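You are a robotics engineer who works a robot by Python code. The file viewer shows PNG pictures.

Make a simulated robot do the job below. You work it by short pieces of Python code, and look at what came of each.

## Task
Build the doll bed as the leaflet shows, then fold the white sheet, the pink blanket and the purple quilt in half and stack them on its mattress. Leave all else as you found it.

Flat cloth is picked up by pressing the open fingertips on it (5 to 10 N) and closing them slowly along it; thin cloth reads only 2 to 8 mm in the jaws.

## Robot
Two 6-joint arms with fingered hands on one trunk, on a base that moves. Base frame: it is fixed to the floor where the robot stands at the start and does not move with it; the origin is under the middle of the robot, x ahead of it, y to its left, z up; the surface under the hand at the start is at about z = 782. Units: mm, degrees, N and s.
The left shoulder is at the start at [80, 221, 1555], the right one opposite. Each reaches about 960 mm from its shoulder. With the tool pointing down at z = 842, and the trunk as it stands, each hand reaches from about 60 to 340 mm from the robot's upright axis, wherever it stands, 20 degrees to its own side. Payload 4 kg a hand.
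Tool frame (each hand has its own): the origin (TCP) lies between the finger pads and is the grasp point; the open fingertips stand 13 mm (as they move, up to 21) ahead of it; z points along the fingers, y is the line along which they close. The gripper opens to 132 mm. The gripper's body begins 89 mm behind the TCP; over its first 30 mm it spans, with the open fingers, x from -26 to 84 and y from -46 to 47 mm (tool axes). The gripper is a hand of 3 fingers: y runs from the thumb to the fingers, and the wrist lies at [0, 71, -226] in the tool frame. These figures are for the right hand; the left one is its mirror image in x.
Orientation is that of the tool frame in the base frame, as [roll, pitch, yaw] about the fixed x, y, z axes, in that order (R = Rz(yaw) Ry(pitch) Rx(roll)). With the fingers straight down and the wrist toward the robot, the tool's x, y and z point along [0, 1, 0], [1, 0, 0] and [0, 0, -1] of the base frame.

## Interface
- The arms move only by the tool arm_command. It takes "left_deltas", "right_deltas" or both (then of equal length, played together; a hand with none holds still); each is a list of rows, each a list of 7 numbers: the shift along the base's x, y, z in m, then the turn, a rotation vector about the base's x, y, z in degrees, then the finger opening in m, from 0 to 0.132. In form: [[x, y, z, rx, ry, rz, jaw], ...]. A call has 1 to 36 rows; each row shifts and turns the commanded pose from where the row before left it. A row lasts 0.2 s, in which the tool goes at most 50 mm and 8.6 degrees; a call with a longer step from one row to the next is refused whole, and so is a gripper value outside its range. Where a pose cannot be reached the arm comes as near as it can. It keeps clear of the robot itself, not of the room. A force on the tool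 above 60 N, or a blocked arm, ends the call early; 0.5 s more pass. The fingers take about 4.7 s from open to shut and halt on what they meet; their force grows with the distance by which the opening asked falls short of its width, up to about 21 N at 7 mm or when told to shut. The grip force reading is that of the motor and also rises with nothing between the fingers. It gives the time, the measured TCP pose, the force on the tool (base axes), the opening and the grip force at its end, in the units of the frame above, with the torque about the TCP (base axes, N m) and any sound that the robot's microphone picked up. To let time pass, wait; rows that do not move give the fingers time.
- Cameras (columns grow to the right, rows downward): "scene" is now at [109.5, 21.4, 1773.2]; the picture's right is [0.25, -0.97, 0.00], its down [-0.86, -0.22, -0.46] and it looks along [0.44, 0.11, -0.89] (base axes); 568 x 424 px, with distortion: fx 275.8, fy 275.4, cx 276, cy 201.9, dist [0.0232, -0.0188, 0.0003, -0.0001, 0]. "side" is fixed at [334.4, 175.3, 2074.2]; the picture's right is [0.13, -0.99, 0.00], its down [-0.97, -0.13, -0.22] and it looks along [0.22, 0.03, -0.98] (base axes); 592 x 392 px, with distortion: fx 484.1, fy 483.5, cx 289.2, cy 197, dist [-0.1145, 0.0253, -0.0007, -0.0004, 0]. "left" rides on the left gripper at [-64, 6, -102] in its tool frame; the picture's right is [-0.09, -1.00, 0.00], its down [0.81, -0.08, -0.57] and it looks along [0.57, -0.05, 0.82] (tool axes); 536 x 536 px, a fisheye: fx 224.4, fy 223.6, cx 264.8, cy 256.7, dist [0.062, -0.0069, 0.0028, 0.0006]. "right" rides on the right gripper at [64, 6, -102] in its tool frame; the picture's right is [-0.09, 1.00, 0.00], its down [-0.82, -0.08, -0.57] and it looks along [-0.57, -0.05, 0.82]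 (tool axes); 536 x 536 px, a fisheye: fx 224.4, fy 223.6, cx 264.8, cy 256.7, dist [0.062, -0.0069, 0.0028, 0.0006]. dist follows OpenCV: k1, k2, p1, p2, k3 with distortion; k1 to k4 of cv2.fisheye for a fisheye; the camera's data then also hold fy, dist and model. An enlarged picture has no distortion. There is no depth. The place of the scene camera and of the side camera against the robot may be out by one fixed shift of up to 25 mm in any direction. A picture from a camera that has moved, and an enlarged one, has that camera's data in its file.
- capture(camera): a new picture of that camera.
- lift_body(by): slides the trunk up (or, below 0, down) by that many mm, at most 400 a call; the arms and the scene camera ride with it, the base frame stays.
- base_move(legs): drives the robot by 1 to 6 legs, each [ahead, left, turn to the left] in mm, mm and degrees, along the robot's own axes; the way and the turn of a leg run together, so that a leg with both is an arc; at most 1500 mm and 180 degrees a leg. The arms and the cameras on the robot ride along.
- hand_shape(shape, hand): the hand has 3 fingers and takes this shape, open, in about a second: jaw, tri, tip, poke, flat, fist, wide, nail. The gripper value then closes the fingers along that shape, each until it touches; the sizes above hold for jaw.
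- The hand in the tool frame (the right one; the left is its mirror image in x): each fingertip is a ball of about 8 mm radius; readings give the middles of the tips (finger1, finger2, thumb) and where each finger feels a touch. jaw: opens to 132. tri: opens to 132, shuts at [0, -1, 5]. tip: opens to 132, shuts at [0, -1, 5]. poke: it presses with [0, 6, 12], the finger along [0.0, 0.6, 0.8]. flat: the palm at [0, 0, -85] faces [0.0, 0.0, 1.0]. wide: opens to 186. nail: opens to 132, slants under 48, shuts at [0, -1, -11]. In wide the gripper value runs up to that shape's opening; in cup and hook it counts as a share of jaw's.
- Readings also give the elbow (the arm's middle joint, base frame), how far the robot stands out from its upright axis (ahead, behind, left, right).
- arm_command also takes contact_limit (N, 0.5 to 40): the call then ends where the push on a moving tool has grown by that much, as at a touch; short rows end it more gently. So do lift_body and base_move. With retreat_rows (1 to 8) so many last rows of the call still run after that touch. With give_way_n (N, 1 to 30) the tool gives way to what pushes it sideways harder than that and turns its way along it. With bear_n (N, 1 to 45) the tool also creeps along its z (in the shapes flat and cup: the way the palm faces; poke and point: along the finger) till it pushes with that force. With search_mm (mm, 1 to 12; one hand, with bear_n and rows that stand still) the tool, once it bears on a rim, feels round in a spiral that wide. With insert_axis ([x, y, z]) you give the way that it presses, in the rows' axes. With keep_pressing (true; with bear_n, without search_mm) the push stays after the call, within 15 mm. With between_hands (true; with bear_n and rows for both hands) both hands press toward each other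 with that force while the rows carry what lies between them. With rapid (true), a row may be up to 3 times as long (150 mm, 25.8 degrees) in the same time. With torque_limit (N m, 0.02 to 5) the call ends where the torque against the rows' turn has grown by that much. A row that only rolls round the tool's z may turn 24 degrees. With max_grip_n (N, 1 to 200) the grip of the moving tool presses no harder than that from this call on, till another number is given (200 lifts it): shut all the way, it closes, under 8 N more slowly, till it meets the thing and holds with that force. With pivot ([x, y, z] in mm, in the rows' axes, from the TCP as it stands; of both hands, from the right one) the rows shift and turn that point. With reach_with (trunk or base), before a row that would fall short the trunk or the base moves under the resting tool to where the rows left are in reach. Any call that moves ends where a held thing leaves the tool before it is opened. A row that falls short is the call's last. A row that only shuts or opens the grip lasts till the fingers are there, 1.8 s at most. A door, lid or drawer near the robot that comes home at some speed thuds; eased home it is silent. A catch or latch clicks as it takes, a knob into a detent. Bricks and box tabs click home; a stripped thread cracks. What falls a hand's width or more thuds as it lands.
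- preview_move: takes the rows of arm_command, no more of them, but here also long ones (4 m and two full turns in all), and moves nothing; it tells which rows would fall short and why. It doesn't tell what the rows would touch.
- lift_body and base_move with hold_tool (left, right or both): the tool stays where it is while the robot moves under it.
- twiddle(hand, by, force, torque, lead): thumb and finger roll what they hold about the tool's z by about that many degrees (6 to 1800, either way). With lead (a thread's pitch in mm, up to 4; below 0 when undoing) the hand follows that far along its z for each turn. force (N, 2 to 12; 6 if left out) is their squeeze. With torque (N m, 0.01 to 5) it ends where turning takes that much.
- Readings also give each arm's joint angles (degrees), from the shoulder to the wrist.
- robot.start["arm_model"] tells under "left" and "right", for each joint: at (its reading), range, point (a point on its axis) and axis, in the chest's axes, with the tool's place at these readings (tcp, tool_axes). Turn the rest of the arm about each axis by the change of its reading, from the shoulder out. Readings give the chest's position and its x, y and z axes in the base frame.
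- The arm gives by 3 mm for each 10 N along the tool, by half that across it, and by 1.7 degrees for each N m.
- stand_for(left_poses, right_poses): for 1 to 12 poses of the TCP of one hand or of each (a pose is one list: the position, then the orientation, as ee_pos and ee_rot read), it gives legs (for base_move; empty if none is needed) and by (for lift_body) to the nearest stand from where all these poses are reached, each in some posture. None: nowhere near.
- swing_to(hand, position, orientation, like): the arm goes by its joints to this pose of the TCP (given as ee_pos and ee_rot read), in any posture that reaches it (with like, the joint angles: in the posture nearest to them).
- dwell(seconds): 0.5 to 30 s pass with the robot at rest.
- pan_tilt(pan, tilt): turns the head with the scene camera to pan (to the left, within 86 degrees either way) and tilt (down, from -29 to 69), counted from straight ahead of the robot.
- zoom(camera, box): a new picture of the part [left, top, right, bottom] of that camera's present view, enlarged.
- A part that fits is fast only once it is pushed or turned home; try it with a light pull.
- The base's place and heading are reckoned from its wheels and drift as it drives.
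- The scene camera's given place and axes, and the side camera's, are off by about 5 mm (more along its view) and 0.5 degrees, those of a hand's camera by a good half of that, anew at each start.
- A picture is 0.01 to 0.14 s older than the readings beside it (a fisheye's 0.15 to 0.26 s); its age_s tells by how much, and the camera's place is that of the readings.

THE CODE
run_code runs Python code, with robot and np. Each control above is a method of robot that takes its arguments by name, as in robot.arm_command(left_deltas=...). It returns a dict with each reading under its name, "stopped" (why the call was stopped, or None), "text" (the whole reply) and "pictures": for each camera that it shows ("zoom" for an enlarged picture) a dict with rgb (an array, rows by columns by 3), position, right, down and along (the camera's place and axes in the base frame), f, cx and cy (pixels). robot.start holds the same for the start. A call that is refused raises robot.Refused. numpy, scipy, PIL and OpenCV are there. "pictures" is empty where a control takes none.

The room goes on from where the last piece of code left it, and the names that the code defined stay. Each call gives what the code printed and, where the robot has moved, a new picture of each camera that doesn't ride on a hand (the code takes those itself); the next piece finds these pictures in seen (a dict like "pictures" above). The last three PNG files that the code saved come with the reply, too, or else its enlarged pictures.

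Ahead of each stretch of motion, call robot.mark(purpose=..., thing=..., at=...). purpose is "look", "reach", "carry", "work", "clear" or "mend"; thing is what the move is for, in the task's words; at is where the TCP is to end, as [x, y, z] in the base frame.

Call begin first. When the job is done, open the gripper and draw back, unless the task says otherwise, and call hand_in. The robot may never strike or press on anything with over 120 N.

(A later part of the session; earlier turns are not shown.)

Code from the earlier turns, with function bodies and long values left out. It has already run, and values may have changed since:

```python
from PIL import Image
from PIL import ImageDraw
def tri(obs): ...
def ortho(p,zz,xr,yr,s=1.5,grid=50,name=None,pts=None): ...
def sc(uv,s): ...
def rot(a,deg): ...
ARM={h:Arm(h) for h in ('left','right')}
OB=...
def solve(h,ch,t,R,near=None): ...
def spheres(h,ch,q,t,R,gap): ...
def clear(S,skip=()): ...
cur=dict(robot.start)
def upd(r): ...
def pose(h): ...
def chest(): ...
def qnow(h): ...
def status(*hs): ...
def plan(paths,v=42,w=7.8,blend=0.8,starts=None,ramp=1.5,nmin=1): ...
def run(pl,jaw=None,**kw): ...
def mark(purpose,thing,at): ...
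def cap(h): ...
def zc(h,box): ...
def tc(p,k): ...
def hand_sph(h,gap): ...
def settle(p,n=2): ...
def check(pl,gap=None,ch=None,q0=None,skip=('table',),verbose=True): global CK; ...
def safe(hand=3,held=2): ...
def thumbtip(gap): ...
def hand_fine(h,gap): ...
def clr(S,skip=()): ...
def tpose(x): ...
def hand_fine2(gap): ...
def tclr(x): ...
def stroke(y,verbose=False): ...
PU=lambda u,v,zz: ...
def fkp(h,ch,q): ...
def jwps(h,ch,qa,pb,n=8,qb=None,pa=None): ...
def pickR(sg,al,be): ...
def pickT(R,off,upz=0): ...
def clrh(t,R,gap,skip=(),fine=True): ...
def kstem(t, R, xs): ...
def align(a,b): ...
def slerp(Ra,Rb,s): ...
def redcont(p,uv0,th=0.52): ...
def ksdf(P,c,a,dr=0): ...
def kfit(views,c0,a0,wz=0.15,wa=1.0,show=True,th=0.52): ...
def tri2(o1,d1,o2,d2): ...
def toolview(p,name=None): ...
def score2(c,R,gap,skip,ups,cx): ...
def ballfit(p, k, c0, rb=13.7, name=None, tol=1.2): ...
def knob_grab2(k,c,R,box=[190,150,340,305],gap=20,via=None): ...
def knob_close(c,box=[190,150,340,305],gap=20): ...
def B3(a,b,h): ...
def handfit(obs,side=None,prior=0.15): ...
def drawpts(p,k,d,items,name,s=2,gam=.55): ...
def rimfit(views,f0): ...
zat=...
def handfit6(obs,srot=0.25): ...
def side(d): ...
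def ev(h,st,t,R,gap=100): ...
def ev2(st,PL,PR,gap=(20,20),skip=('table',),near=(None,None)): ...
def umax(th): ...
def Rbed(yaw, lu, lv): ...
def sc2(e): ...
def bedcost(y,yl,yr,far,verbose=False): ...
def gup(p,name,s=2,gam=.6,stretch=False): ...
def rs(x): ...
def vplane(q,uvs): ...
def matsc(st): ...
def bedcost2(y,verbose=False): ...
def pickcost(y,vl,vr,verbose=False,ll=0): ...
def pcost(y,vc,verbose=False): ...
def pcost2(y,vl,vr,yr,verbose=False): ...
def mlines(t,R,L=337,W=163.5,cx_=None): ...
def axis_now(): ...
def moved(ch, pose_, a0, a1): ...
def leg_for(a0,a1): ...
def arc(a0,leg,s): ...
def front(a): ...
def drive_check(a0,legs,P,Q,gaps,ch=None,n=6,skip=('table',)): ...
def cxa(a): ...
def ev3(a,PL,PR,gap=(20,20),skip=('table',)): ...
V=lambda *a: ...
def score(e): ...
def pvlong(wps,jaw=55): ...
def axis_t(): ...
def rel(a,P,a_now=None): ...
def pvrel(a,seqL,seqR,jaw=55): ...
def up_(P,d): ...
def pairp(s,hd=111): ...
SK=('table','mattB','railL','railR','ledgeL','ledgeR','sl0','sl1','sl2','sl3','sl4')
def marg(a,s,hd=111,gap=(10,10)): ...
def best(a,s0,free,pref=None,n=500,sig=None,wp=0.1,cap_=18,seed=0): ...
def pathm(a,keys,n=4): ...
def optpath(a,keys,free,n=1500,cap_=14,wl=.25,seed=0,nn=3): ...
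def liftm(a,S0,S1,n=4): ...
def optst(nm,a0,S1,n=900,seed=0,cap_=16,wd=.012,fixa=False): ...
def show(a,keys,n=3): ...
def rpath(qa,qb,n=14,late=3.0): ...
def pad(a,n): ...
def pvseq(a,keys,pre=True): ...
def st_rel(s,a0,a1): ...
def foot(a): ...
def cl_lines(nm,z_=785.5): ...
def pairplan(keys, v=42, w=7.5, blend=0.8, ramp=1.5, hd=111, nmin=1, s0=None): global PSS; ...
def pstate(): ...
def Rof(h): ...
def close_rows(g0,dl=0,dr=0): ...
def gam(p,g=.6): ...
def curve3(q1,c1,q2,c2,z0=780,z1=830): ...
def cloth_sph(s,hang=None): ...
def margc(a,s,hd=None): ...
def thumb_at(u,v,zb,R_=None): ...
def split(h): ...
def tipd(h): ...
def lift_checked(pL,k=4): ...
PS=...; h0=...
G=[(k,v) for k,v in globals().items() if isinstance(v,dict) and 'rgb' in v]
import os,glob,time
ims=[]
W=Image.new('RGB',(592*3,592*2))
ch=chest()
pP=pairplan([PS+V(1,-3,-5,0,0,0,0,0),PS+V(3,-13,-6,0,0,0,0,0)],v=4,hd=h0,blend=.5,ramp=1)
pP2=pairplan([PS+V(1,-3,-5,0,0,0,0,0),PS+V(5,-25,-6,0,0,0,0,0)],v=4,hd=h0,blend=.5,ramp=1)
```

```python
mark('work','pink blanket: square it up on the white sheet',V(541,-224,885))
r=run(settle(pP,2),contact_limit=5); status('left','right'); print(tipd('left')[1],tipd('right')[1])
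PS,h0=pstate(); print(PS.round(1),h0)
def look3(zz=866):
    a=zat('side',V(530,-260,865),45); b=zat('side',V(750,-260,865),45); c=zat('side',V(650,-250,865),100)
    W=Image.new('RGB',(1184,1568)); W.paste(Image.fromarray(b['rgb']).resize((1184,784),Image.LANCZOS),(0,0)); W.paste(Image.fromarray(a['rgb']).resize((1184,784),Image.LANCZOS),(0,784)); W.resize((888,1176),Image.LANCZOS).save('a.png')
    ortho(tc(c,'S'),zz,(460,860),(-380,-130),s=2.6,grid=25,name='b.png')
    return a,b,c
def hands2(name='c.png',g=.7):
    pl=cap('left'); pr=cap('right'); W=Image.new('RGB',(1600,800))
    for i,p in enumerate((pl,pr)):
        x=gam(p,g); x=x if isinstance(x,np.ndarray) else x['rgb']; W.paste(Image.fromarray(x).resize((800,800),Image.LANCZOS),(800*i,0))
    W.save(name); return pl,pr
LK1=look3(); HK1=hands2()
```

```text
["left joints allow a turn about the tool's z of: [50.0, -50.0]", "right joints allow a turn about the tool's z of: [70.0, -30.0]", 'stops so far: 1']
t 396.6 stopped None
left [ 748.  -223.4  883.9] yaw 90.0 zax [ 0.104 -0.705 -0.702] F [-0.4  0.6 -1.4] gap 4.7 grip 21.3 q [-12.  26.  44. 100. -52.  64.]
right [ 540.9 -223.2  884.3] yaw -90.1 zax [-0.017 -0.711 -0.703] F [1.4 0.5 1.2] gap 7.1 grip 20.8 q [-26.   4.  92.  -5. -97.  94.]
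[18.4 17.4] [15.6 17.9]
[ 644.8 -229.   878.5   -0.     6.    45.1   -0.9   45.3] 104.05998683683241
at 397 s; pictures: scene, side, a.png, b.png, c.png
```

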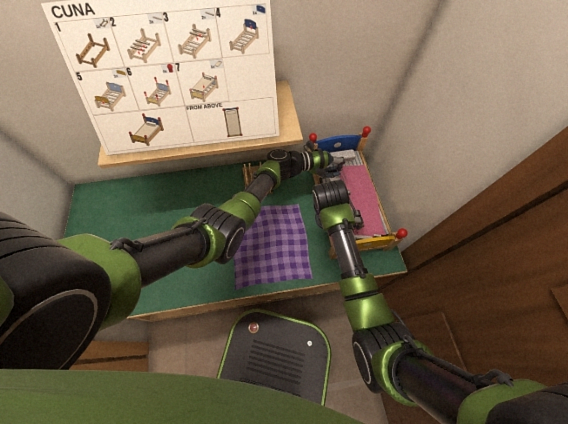

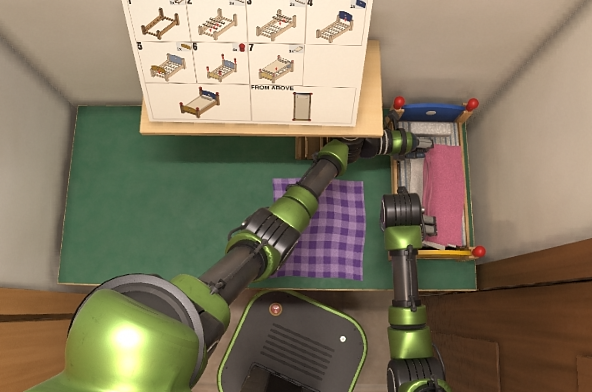

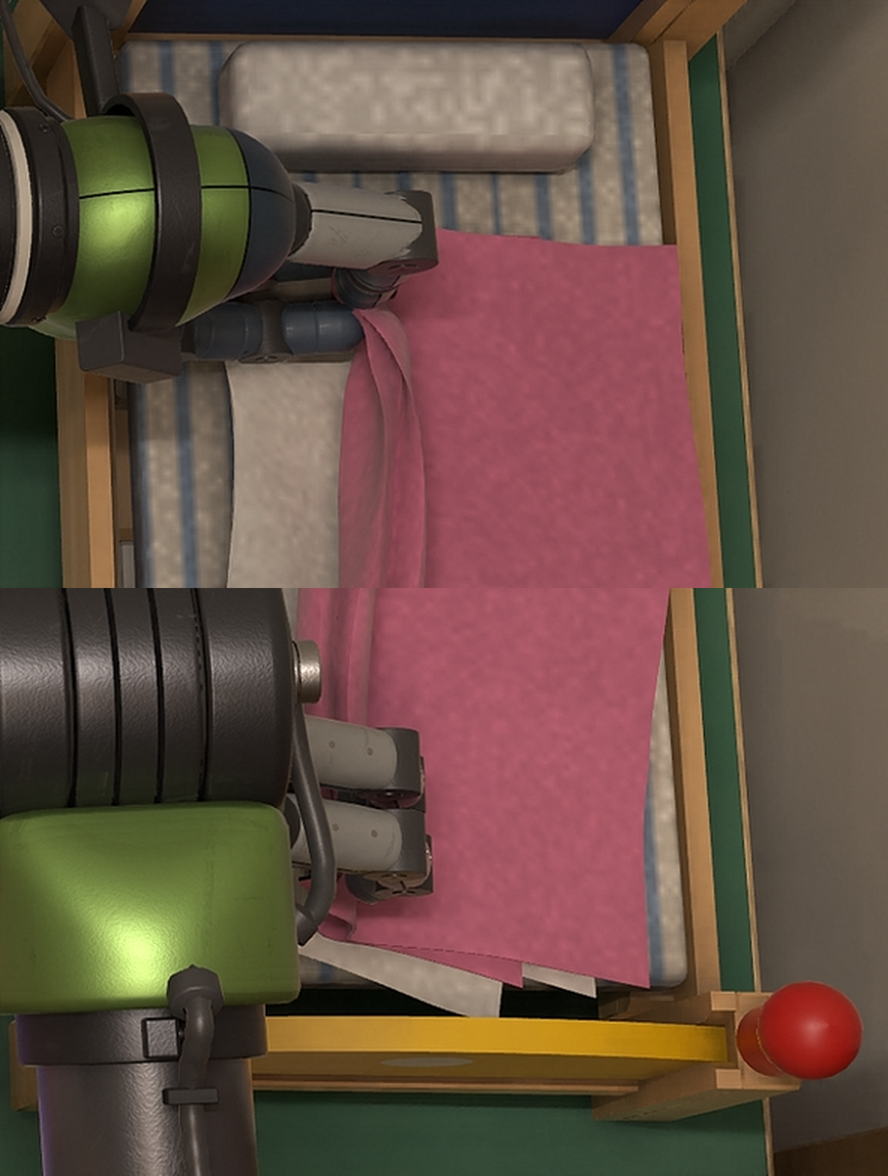

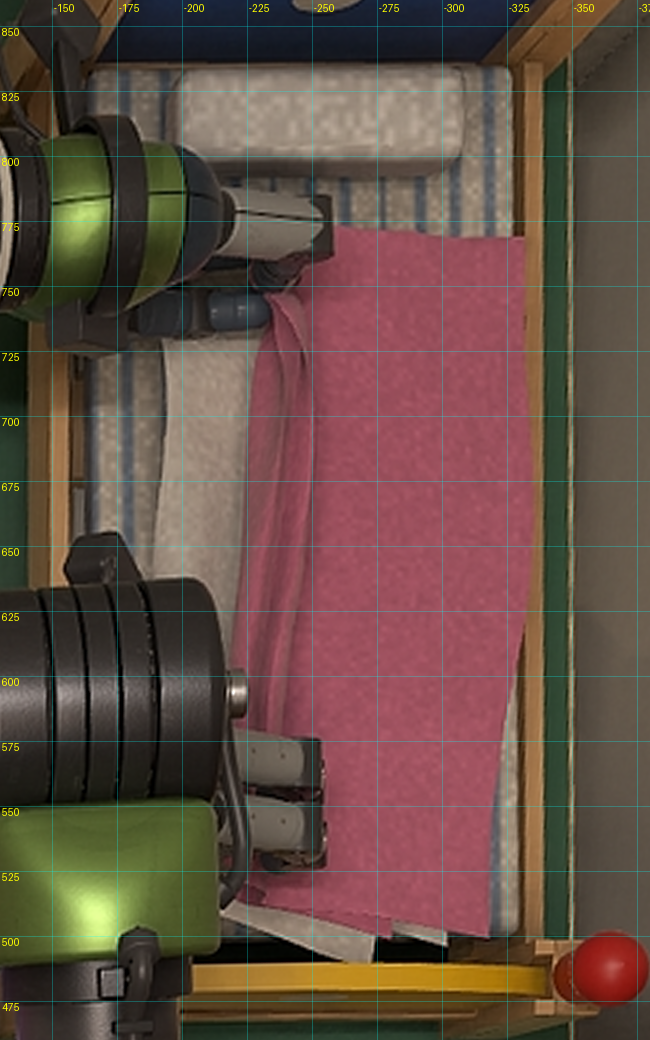

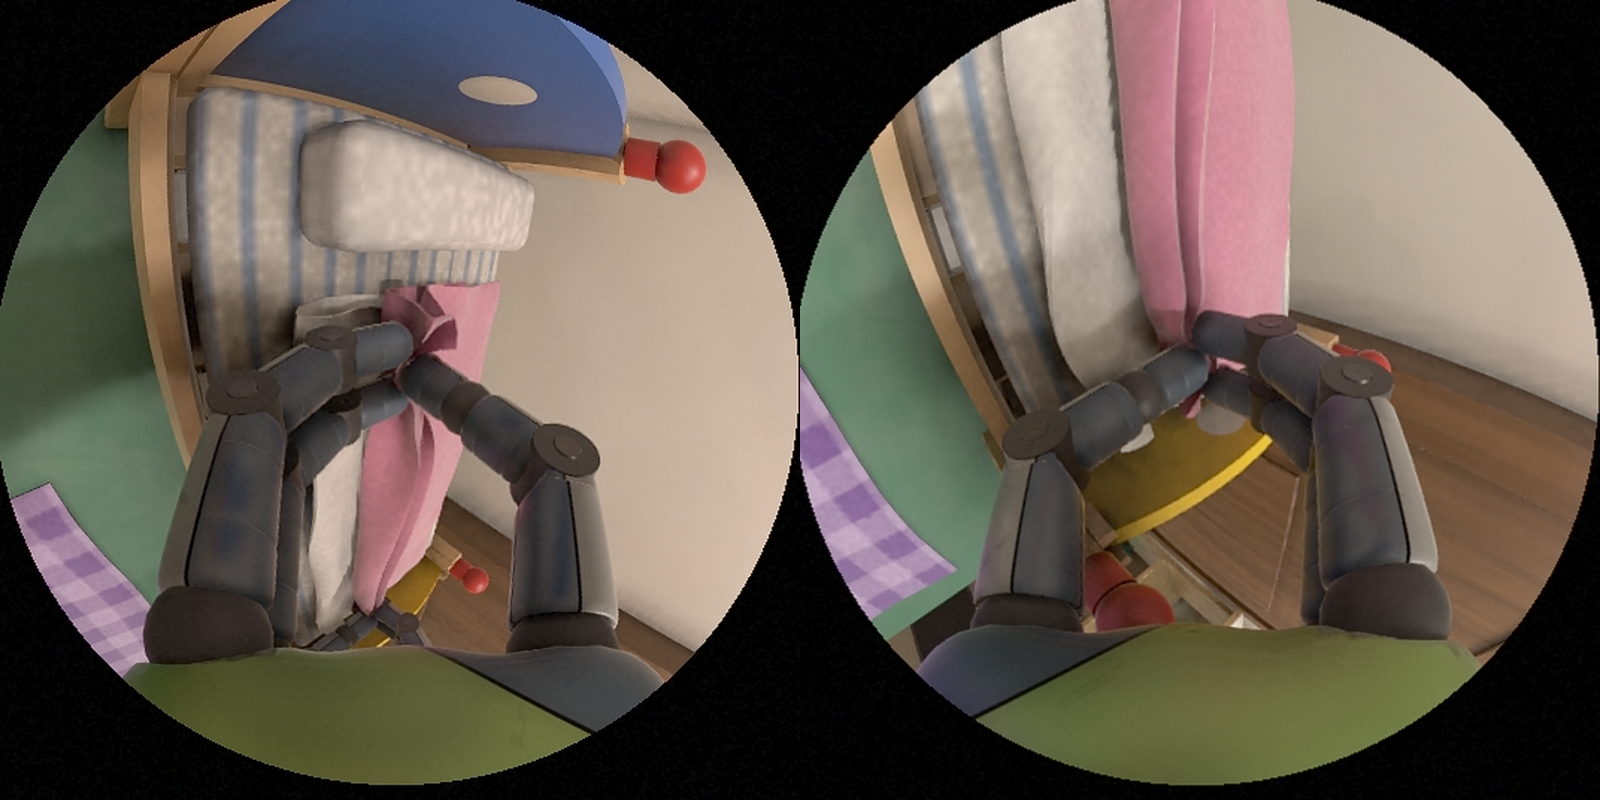

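```python
P1=V(642.5,-216,882,0,6,45,-1,45.3)
pA=pairplan([PS+V(-1,6,2,0,0,0,0,0),P1],v=6,hd=h0,blend=.5,ramp=1)
pB=pairplan([P1+V(0,1,5,0,0,0,0,0),P1+V(0,3,11,0,0,0,0,0),P1+V(0,8,15,0,0,0,0,0)],v=3,hd=h0,s0=P1,blend=.5,ramp=1)
pC=pairplan([P1+V(0,25,22,0,0,1,0,0),P1+V(0,42,36,0,0,3,0,0)],v=14,hd=h0,s0=P1+V(0,8,15,0,0,0,0,0),blend=.5,ramp=1)
pAll={h:pA[h]+pB[h]+pC[h] for h in pA}
print(len(pA['left']),len(pB['left']),len(pC['left']))
gl=[6]*len(pA['left'])+list(np.minimum(36,6+5.6*np.arange(1,len(pB['left'])+len(pC['left'])+1)))
check(pAll,gap=gl,skip=SK); print(safe())
```

```text
4 7 4
left 15 rows; joint margin (41, 0, 2) arm (43.4, 'shelf13', 14) hand (19.0, 'kFL6', 0) held (999,) dq 3 q end [ -5.  17.  62.  95. -58.  75.]
right 15 rows; joint margin (11, 14, 4) arm (105.7, 'shelf13', 14) hand (26.7, 'kNL0', 0) held (999,) dq 2 q end [ -34.    6.   96.   -5. -104.  101.]
  arm to arm (57, 0, 43, 20)
True
at 397 s; pictures: none, as the robot has not moved
```

```python
mark('carry','pink blanket',V(538,-210,888))
r=run(pA); print(r['stopped'])
mark('clear','pink blanket',V(538,-168,924))
pBC={h:pB[h]+pC[h] for h in pA}
r=run(settle(pBC,1),jaw={'left':36,'right':36}); status('left','right')
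PS,h0=pstate(); print(PS.round(1),h0)
LK2=look3(); HK2=hands2()
```

```text
["left joints allow a turn about the tool's z of: [280.0, -50.0]", "right joints allow a turn about the tool's z of: [70.0, -30.0]", 'stops so far: 1']
None
["left joints allow a turn about the tool's z of: [280.0, -50.0]", "right joints allow a turn about the tool's z of: [70.0, -20.0]", 'stops so far: 1']
t 402.0 stopped None
left [ 746.4 -168.4  923. ] yaw 89.8 zax [ 0.107 -0.737 -0.667] F [-0.9  0.3 -1.6] gap 36.9 grip 0.1 q [ -6.  17.  64.  94. -57.  75.]
right [ 538.6 -168.2  923.2] yaw -89.7 zax [-0.022 -0.711 -0.703] F [ 1.1 -0.2  0. ] gap 36.9 grip 0.0 q [ -34.    5.   97.   -5. -104.  101.]
[ 642.8 -174.1  917.6   -0.1    6.2   47.8   -1.1   45.3] 104.38744602291726
at 402 s; pictures: scene, side, a.png, b.png, c.png
```

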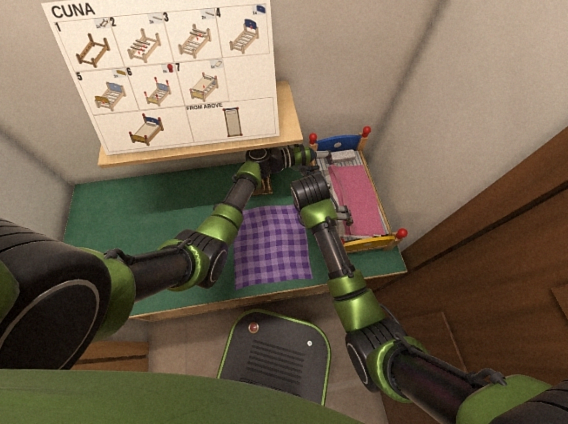

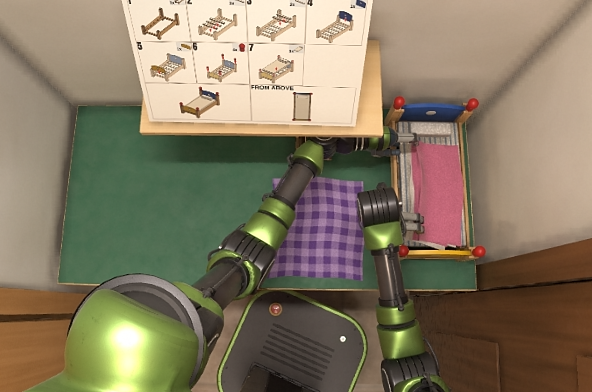

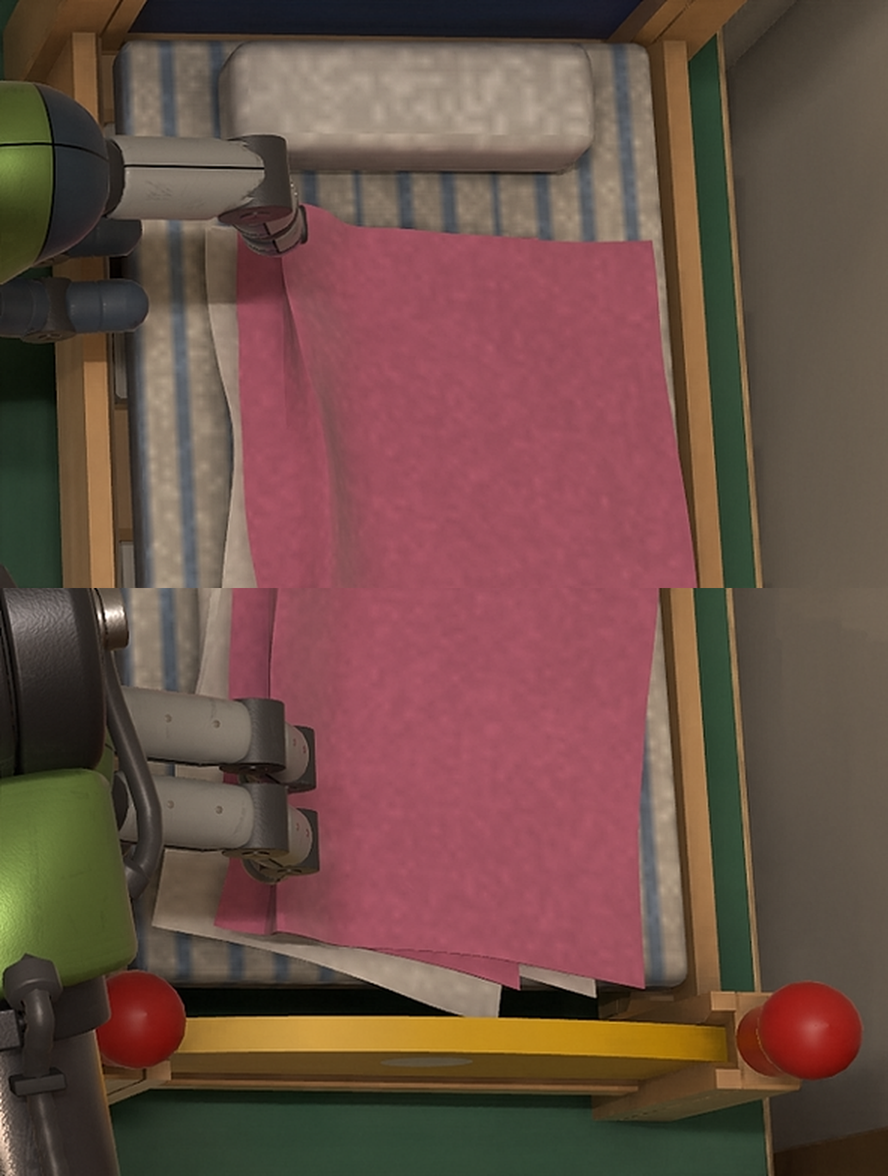

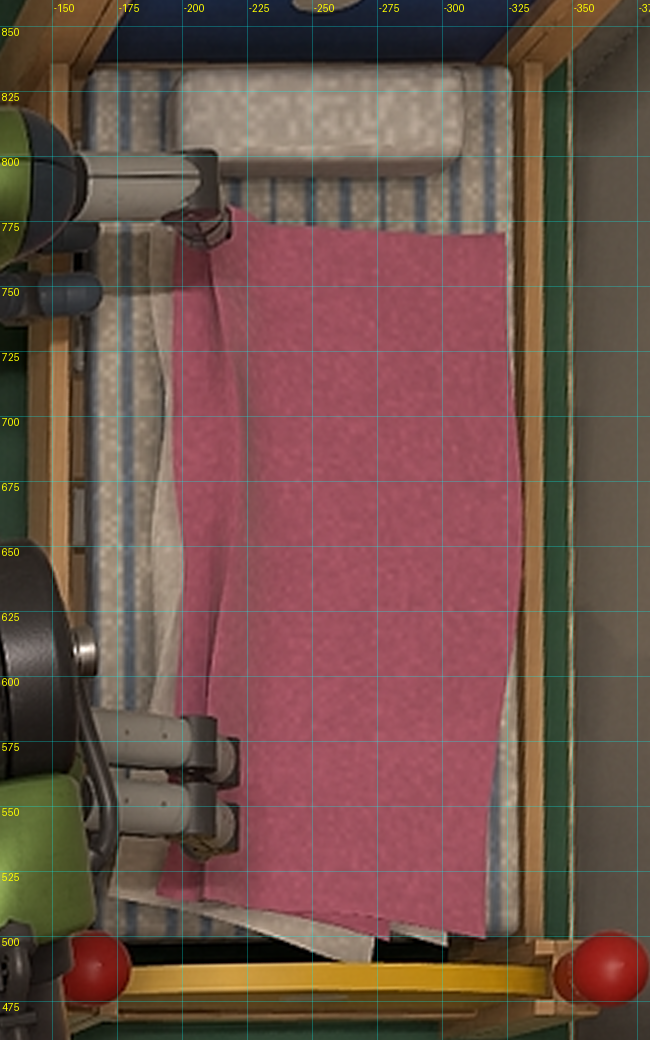

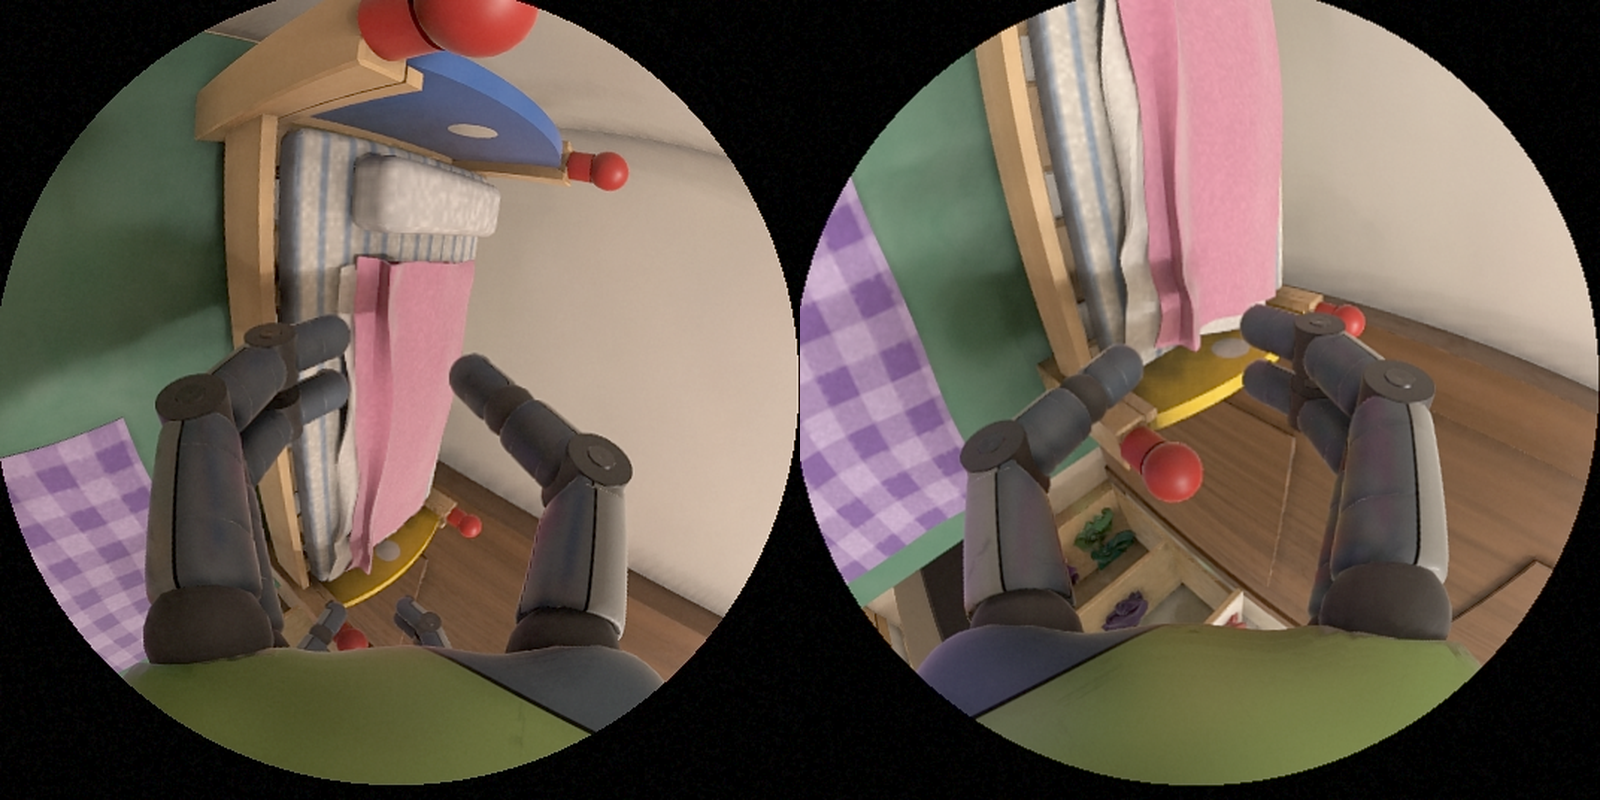

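```python
a=zc('right',[200,130,340,270]); b=zc('left',[210,150,330,270]); c=zc('left',[190,280,320,410])
def gi(p,g=.75,s=1072):
    x=gam(p,g); x=x if isinstance(x,np.ndarray) else x['rgb']; im=Image.fromarray(x); return im.resize((s,int(s*im.height/im.width)),Image.LANCZOS)
gi(a).save('a.png'); gi(b).save('b.png'); gi(c).save('c.png')
ZA,ZB,ZC=a,b,c
```

```text
at 402 s; pictures: a.png, b.png, c.png
```

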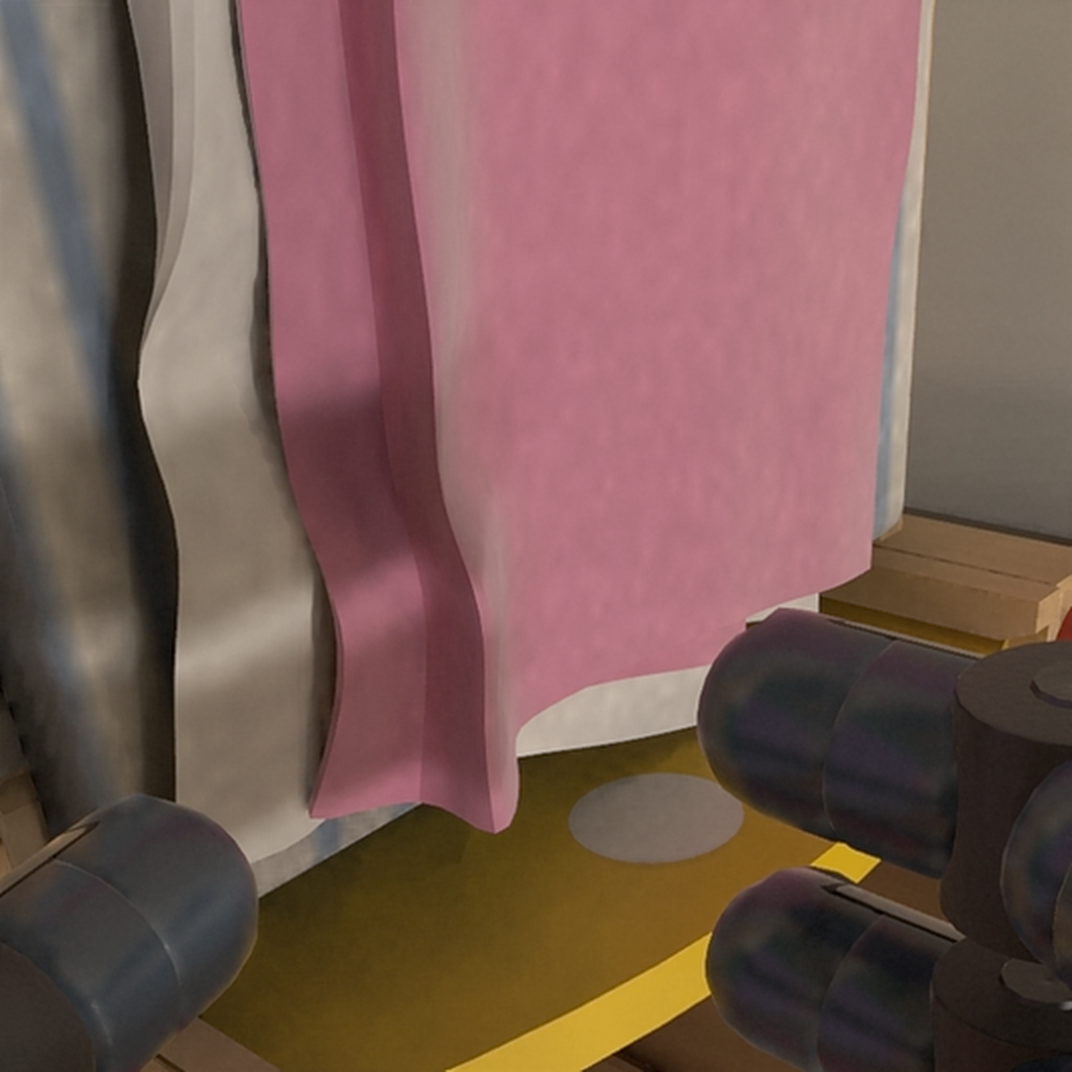

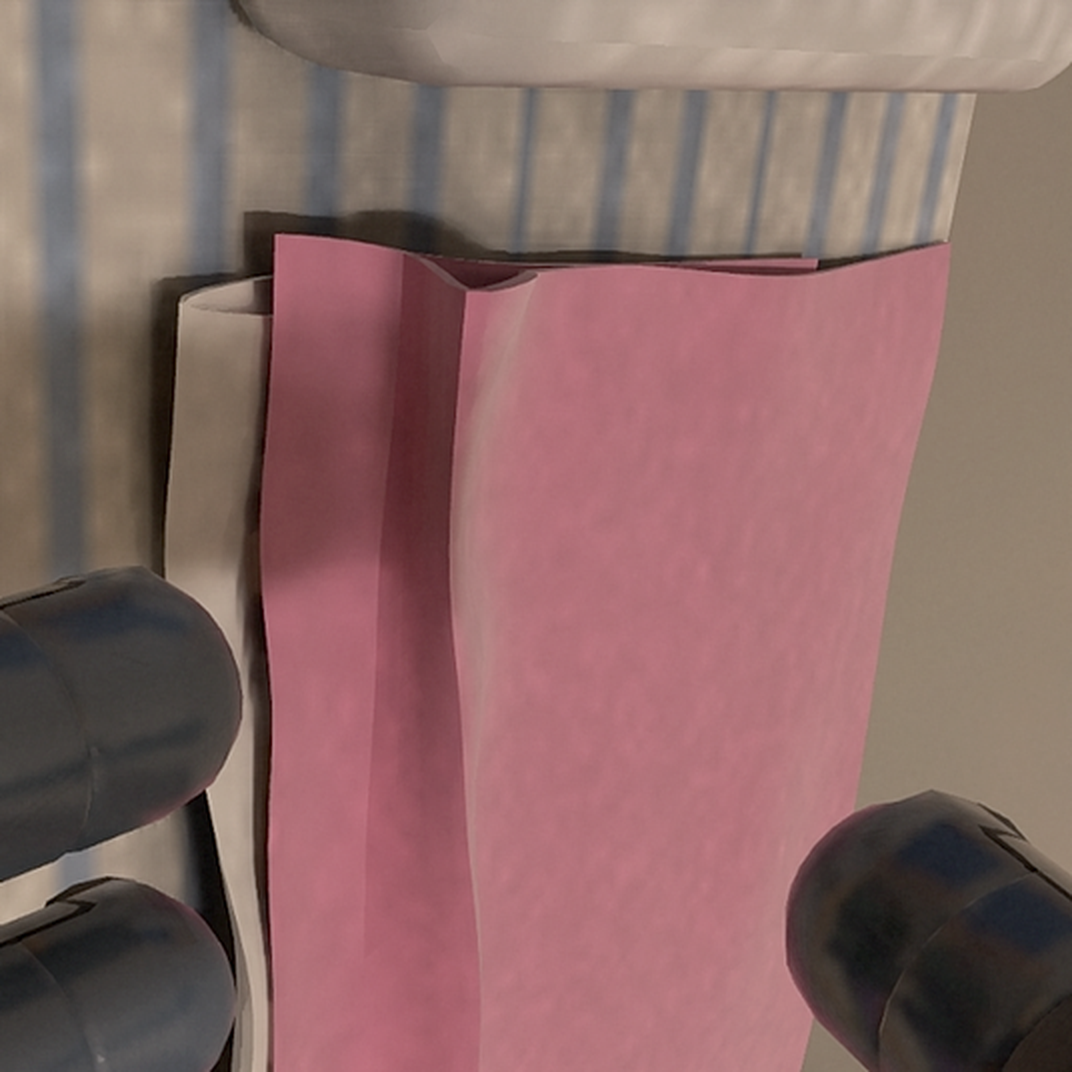

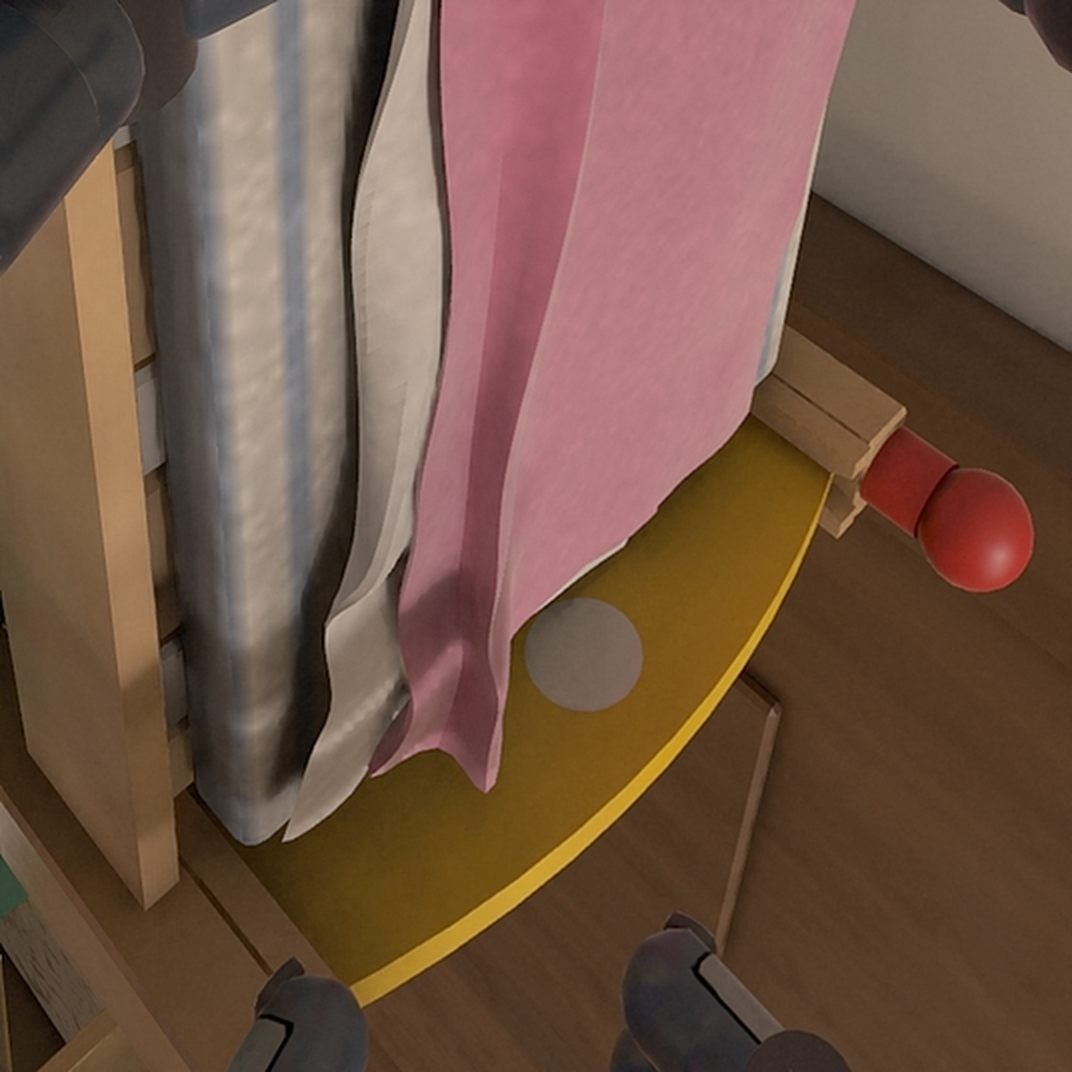

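```python
qA,qB,qC=tc(ZA,'R'),tc(ZB,'L'),tc(ZC,'L'); qn,qf,qw=tc(LK2[0],'S'),tc(LK2[1],'S'),tc(LK2[2],'S')
def s15(p,off=0): return sc((p[0],p[1]-off),1.5)
print('crest near',*tri([(qA,sc((497,830),2)),(qC,sc((487,792),2)),(qn,s15((277,932),588))]))
print('pink fold near',*tri([(qA,sc((310,817),2)),(qC,sc((370,776),2)),(qn,s15((215,926),588))]))
print('valley near',*tri([(qA,sc((422,802),2)),(qC,sc((440,749),2))]))
print('sheet fold near',*tri([(qC,sc((284,841),2)),(qn,s15((152,927),588))]))
print('pink top near corner',*tri([(qA,sc((871,569),2)),(qC,sc((751,412),2)),(qn,s15((644,989),588))]))
print('sheet bottom near corner',*tri([(qA,sc((818,594),2)),(qn,s15((596,998),588))]))
print('pink bottom near corner',*tri([(qC,sc((658,511),2)),(qn,s15((520,990),588))]))
print('pink top far corner',*tri([(qB,sc((949,243),2)),(qf,s15((653,241)))]))
print('pink bottom far corner',*tri([(qB,sc((818,260),2)),(qf,s15((538,238)))]))
print('sheet fold far',*tri([(qB,sc((180,298),2)),(qf,s15((206,226)))]))
cf=[(283,258),(290,300),(305,350),(325,410),(333,470),(330,540),(325,586)]
cf2=[((x+.5)/1.5*2-.5,(y+.5)/1.5*2-.5) for x,y in cf]
print('crest far'); curve3(qf,cf2,qB,[(460,350),(455,420),(450,560),(460,680),(475,850),(482,1000)],860,905)
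cn=[(290,560),(277,590),(270,660),(270,750),(272,900),(277,932)]
cn2=[((x+.5)/1.5*2-.5,(y-588+.5)/1.5*2-.5) for x,y in cn]
print('crest near'); curve3(qn,cn2,qA,[(397,0),(405,130),(420,260),(435,370),(442,480),(460,550),(483,600),(487,700),(490,780)],860,905)
ff=[(238,235),(238,330),(238,420),(245,500),(257,586)]; ff2=[((x+.5)/1.5*2-.5,(y+.5)/1.5*2-.5) for x,y in ff]
print('fold far'); curve3(qf,ff2,qB,[(275,240),(266,400),(261,550),(270,700),(273,900)],855,905)
fn=[(232,590),(230,660),(225,780),(222,890),(215,926)]; fn2=[((x+.5)/1.5*2-.5,(y-588+.5)/1.5*2-.5) for x,y in fn]
print('fold near'); curve3(qn,fn2,qA,[(268,260),(275,380),(295,490),(338,620),(330,730)],855,905)
```

```text
crest near [ 512.62416404 -203.62319947  885.43905076] [1.7, 1.2, 0.7]
pink fold near [ 516.05453981 -189.19153787  869.42831007] [1.4, 1.5, 0.6]
valley near [ 515.40361838 -201.23485982  875.23624996] [1.1, 1.1]
sheet fold near [ 515.17825863 -170.7584437   867.23549595] [0.7, 0.7]
pink top near corner [ 500.70186242 -318.38986414  861.58215864] [1.4, 0.7, 0.8]
sheet bottom near corner [ 499.13202341 -306.22207591  858.67780306] [2.2, 2.2]
pink bottom near corner [ 498.74275734 -280.53101014  862.97271025] [0.3, 0.3]
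pink top far corner [ 773.21520059 -327.88409241  857.48163571] [0.1, 0.1]
pink bottom far corner [ 772.80162726 -291.8206395   859.34084119] [0.3, 0.3]
sheet fold far [ 774.17648903 -189.10284691  860.56615084] [0.8, 0.8]
crest far
(460, 350) [ 769.1 -215.3  869. ] 17.8
(455, 420) [ 763.7 -211.6  872.5] 7.5
(450, 560) [ 751.2 -209.8  875. ] 0.4
(460, 680) [ 739.  -211.8  876. ] 0.3
(475, 850) [ 718.5 -217.5  875.5] 0.5
(482, 1000) [ 699.8 -219.7  877. ] 0.5
crest near
(397, 0) [ 596.1 -206.2  882.5] 0.6
(405, 130) [ 586.2 -205.4  882.5] 0.7
(420, 260) [ 575.6 -204.6  883.5] 0.3
(435, 370) [ 565.8 -204.1  884.5] 0.3
(442, 480) [ 555.1 -203.8  884. ] 0.3
(460, 550) [ 548.5 -203.   886.5] 0.4
(483, 600) [ 544.6 -201.4  891. ] 0.6
(487, 700) [ 532.8 -201.9  889.5] 0.6
(490, 780) [ 523.4 -201.1  889.5] 0.8
fold far
(275, 240) [ 777.2 -203.2  856. ] 9.1
(266, 400) [ 764.  -199.2  860. ] 0.5
(261, 550) [ 750.4 -197.9  861.5] 0.8
(270, 700) [ 736.3 -197.2  864.5] 0.5
(273, 900) [ 716.3 -195.5  868. ] 0.6
fold near
(268, 260) [ 576.7 -195.2  872.5] 0.9
(275, 380) [ 565.6 -194.8  871. ] 1.0
(295, 490) [ 555.5 -193.1  873.5] 0.6
(338, 620) [ 544.  -190.6  880.5] 0.5
(330, 730) [ 529.8 -190.9  875.5] 0.4
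at 402 s; pictures: none, as the robot has not moved
```

```python
ch=chest()
def low_tip(h,gap):
    H=hand_sph(h,gap); B=H[np.abs(H[:,3]-8)<.01]; return B
print(low_tip('right',60)); print(low_tip('left',60))
def evalp(h,t,R,gap,q0=None):
    q=solve(h,ch,t,R,qnow(h) if q0 is None else q0)
    if q is None: return None
    a,H=spheres(h,ch,q,t,R,gap); m=np.minimum(q-ARM[h].rng[:,0],ARM[h].rng[:,1]-q)
    return round(m.min()),int(m.argmin()),clear(a),clear(H,SK),clear(H,tuple(k for k in OB if not k.startswith('k'))),q.round(0)
for phi in (0,-10,-20,10):
  for lu in (2,-5):
    for lv in (36,44):
        R_=rot([0,0,1],phi)@Rbed(-90,lu,lv)
        print(phi,lu,lv,evalp('right',*thumb_at(509,-232,859,R_),60),evalp('right',*thumb_at(513,-263,859,R_),60)[:5] if evalp('right',*thumb_at(513,-263,859,R_),60) else None)
print({k:v for k,v in OB.items() if k[0] in 'kfp'})
```

```text
[[ 12.   38.    4.5   8. ]
 [-12.   38.    4.5   8. ]
 [  0.  -38.    4.5   8. ]]
[[ 12.   38.    4.5   8. ]
 [-12.   38.    4.5   8. ]
 [  0.  -38.    4.5   8. ]]
0 2 36 (15, 4, (130.4, 'kNL11'), (7.5, 'foot26'), (9.2, 'kNL28'), array([ -15.,   -1.,  102.,    4., -100.,   82.])) (15, 4, (125.9, 'rdoor13'), (-1.0, 'kNR17'), (-1.0, 'kNR17'))
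0 2 44 (17, 4, (122.5, 'kNL11'), (2.9, 'kNL28'), (2.9, 'kNL28'), array([-21.,  -2., 101.,  -4., -98.,  86.])) (18, 4, (122.4, 'kNL11'), (4.8, 'kNR17'), (4.8, 'kNR17'))
0 -5 36 (11, 4, (129.6, 'kNL11'), (9.4, 'foot17'), (14.4, 'kNL27'), array([ -16.,    3.,   97.,    4., -104.,   87.])) (11, 4, (132.8, 'kNL10'), (-0.4, 'kNR17'), (-0.4, 'kNR17'))
0 -5 44 (13, 4, (121.6, 'kNL11'), (10.6, 'kNL28'), (10.6, 'kNL28'), array([ -21.,    2.,   96.,   -4., -102.,   91.])) (13, 4, (121.9, 'kNL11'), (5.7, 'kNR17'), (5.7, 'kNR17'))
-10 2 36 (16, 4, (129.9, 'kNL11'), (5.2, 'foot17'), (14.4, 'kNL28'), array([-15.,  -0., 101.,   4., -99.,  92.])) (16, 4, (128.3, 'rdoor13'), (-0.0, 'kNR17'), (-0.0, 'kNR17'))
-10 2 44 (17, 4, (121.8, 'kNL11'), (10.7, 'kNL28'), (10.7, 'kNL28'), array([-21.,   0.,  99.,  -4., -98.,  96.])) (17, 4, (122.1, 'kNL11'), (6.7, 'kNR17'), (6.7, 'kNR17'))
-10 -5 36 (11, 4, (129.9, 'kNL10'), (6.4, 'foot17'), (21.0, 'kNL27'), array([ -15.,    4.,   96.,    4., -104.,   97.])) (11, 4, (132.0, 'rdoor13'), (0.8, 'kNR17'), (0.8, 'kNR17'))
-10 -5 44 (12, 4, (121.9, 'kNL11'), (13.6, 'foot23'), (19.0, 'kNL27'), array([ -20.,    4.,   94.,   -3., -103.,  100.])) (13, 4, (122.6, 'kNL11'), (7.6, 'kNR17'), (7.6, 'kNR17'))
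-20 2 36 (17, 4, (129.8, 'kNL11'), (5.2, 'foot17'), (21.3, 'kNL28'), array([-15.,   1.,  99.,   4., -98., 102.])) (17, 4, (129.7, 'rdoor13'), (0.6, 'kNR11'), (0.6, 'kNR11'))
-20 2 44 (16, 4, (122.0, 'kNL11'), (13.5, 'foot17'), (19.7, 'kNL0'), array([-20.,   2.,  96.,  -4., -99., 106.])) (17, 4, (122.5, 'kNL11'), (6.8, 'kNR11'), (6.8, 'kNR11'))
-20 -5 36 (12, 4, (129.8, 'kNL10'), (6.4, 'foot17'), (27.3, 'kNR11'), array([ -15.,    5.,   94.,    5., -103.,  106.])) (12, 4, (129.8, 'rdoor13'), (-0.2, 'kNR11'), (-0.2, 'kNR11'))
-20 -5 44 (12, 4, (115.0, 'shelf12'), (13.5, 'foot23'), (27.4, 'kNL27'), array([ -19.,    6.,   91.,   -3., -103.,  109.])) (13, 4, (123.5, 'kNL10'), (5.8, 'kNR11'), (5.8, 'kNR11'))
10 2 36 (14, 4, (131.3, 'kNL11'), (0.9, 'foot27'), (7.7, 'kNL28'), array([ -15.,   -3.,  103.,    4., -101.,   72.])) (14, 4, (122.6, 'rdoor13'), (4.6, 'foot27'), (7.5, 'kNR19'))
10 2 44 (18, 4, (124.3, 'kNL11'), (-1.1, 'foot27'), (-0.3, 'kNL28'), array([-20.,  -4., 103.,  -4., -97.,  76.])) (18, 4, (123.9, 'kNL11'), (2.9, 'foot27'), (10.2, 'kNR17'))
10 -5 36 (10, 4, (129.2, 'kNL11'), (6.6, 'foot26'), (9.6, 'kNL28'), array([ -16.,    2.,   99.,    3., -105.,   77.])) (10, 4, (132.9, 'kNL11'), (8.5, 'kNR17'), (8.5, 'kNR17'))
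10 -5 44 (13, 4, (121.3, 'kNL11'), (2.6, 'kNL28'), (2.6, 'kNL28'), array([ -21.,    0.,   99.,   -5., -102.,   81.])) (13, 4, (121.5, 'kNL11'), (9.6, 'foot27'), (10.6, 'kNR17'))
{'pNL': array([[ 467.78792251, -170.4225529 ,  784.        ],
       [ 496.18792251, -145.0225529 ,  888.76318461]]), 'pNR': array([[ 468.17738323, -353.42213848,  784.        ],
       [ 496.57738323, -328.02213848,  888.76318461]]), 'pFL': array([[ 841.3080164 , -169.6276254 ,  784.        ],
       [ 869.7080164 , -144.2276254 ,  919.13700558]]), 'pFR': array([[ 841.69747712, -352.62721098,  784.        ],
       [ 870.09747712, -327.22721098,  919.13700558]]), 'foot': array([[ 477. , -334. ,  828. ],
       [ 487.5, -164. ,  899. ]]), 'kFR': array([[ 841.90543665, -357.66723161,  919.        ],
       [ 869.90543665, -329.66723161,  961.        ]]), 'kNR': array([[ 468.38534276, -358.46215911,  889.        ],
       [ 496.38534276, -330.46215911,  931.        ]]), 'kNL': array([[ 467.97996298, -167.98253227,  889.        ],
       [ 495.97996298, -139.98253227,  931.        ]]), 'kFL': array([[ 841.50005687, -167.18760477,  919.        ],
       [ 869.50005687, -139.18760477,  961.        ]]), 'pillowB': array([[ 789., -303.,  858.],
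       [ 828., -195.,  886.]])}
at 402 s; pictures: none, as the robot has not moved
```

```python
def tip_at(h,u,v,zb,R_,gap):
    o=V(0,(gap/2+8)*(1 if h=='left' else -1),4.5); return (V(u,v,zb+8)-R_@o,R_)
def tipnow(h):
    t,R=pose(h); T=np.array(cur[h+'_fingertips'])@R.T+t; T=T[:2] if h=='left' else T[2:]; return (T-V(0,0,8)).round(1)
G_=44
RLs=Rbed(90,2,41); RRs=rot([0,0,1],-4)@Rbed(-90,0,41)
def both(dl,dr=None):
    dr=dl if dr is None else dr
    return {'left':tip_at('left',722+dl[0],-234+dl[1],dl[2],RLs,G_),'right':tip_at('right',548+dr[0],-224+dr[1],dr[2],RRs,G_)}
for d in [(0,0,885),(0,0,861),(12,0,861),(12,38,861)]:
    B=both(d); print(d); 
    for h in B: print('  ',h,B[h][0].round(0),evalp(h,*B[h],G_)[:5])
for phi,lu,lv,g in [(-12,-4,46,40),(-15,-3,46,44),(-10,-5,48,44),(-15,-5,45,36)]:
    R_=rot([0,0,1],phi)@Rbed(-90,lu,lv)
    print(phi,lu,lv,g,evalp('right',*tip_at('right',509,-230,859,R_,g),g)[:5],evalp('right',*tip_at('right',513,-262,859,R_,g),g)[:5])
print(tipnow('left'),tipnow('right'))
W_=[both((4,14,897),(-2,14,899)),both((0,0,882),(0,0,886)),both((0,0,866),(0,0,867))]
pS1=plan({h:[w[h] for w in W_] for h in ('left','right')},v=14,blend=.7,ramp=2.5)
check(pS1,gap=G_,skip=SK); print(safe())
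for h in pS1: print(h,[ (t+R@V(0,(G_/2+8)*(1 if h=='left' else -1),4.5)-V(0,0,8)).round(0).tolist() for t,R in pS1[h]])
```

```text
(0, 0, 885)
   left [ 722. -254.  916.] (51, 2, (24.4, 'shelf13'), (46.5, 'kFL6'), (46.5, 'kFL6'))
   right [ 547. -244.  916.] (13, 4, (110.5, 'shelf12'), (43.3, 'kNL27'), (43.3, 'kNL27'))
(0, 0, 861)
   left [ 722. -254.  892.] (43, 2, (44.8, 'shelf11'), (39.1, 'kFL6'), (39.1, 'kFL6'))
   right [ 547. -244.  892.] (17, 4, (111.2, 'shelf12'), (38.3, 'foot17'), (39.9, 'kNL0'))
(12, 0, 861)
   left [ 734. -254.  892.] (39, 2, (41.7, 'shelf11'), (27.5, 'kFL6'), (27.5, 'kFL6'))
   right [ 559. -244.  892.] (17, 4, (100.4, 'shelf12'), (50.1, 'foot17'), (50.9, 'kNL0'))
(12, 38, 861)
   left [ 734. -216.  892.] (48, 2, (45.0, 'shelf11'), (25.9, 'kFL6'), (25.9, 'kFL6'))
   right [ 559. -206.  892.] (17, 4, (89.7, 'shelf12'), (50.1, 'foot17'), (53.0, 'kNL2'))
-12 -4 46 40 (14, 4, (112.6, 'kNL11'), (1.1, 'foot17'), (17.2, 'kNL27')) (15, 4, (112.8, 'kNL11'), (2.6, 'foot17'), (25.3, 'kNL0'))
-15 -3 46 44 (15, 4, (114.0, 'kNL11'), (3.6, 'foot17'), (19.1, 'kNL27')) (15, 4, (114.2, 'kNL11'), (4.0, 'foot17'), (22.1, 'kNR11'))
-10 -5 48 44 (14, 4, (110.9, 'kNL11'), (5.6, 'foot17'), (16.2, 'kNL27')) (14, 4, (111.0, 'kNL11'), (7.0, 'foot17'), (23.8, 'kNL0'))
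-15 -5 45 36 (14, 4, (111.6, 'shelf12'), (-2.5, 'foot17'), (20.9, 'kNL27')) (14, 4, (113.4, 'kNL11'), (-0.8, 'foot17'), (26.5, 'kNR11'))
[[ 759.  -153.7  893.1]
 [ 735.4 -154.9  891.5]] [[ 538.5 -152.6  892.9]]
left 11 rows; joint margin (43, 0, 1) arm (15.6, 'shelf13', 6) hand (36.6, 'pillowB17', 3) held (999,) dq 4 q end [-15.  27.  47.  92. -50.  75.]
right 11 rows; joint margin (11, 0, 4) arm (104.4, 'shelf13', 0) hand (33.9, 'kNL26', 2) held (999,) dq 2 q end [-21.   6.  93.  -1. -99.  92.]
  arm to arm (31, 9, 43, 20)
True
left [[746.0, -154.0, 890.0], [744.0, -161.0, 891.0], [740.0, -173.0, 892.0], [737.0, -185.0, 893.0], [733.0, -197.0, 895.0], [729.0, -209.0, 896.0], [726.0, -220.0, 894.0], [723.0, -229.0, 887.0], [722.0, -234.0, 876.0], [722.0, -234.0, 869.0], [722.0, -234.0, 866.0]]
right [[539.0, -153.0, 891.0], [540.0, -159.0, 892.0], [541.0, -170.0, 893.0], [542.0, -181.0, 895.0], [544.0, -193.0, 897.0], [545.0, -204.0, 898.0], [547.0, -214.0, 895.0], [548.0, -221.0, 886.0], [548.0, -224.0, 876.0], [548.0, -224.0, 869.0], [548.0, -224.0, 867.0]]
at 402 s; pictures: none, as the robot has not moved
```

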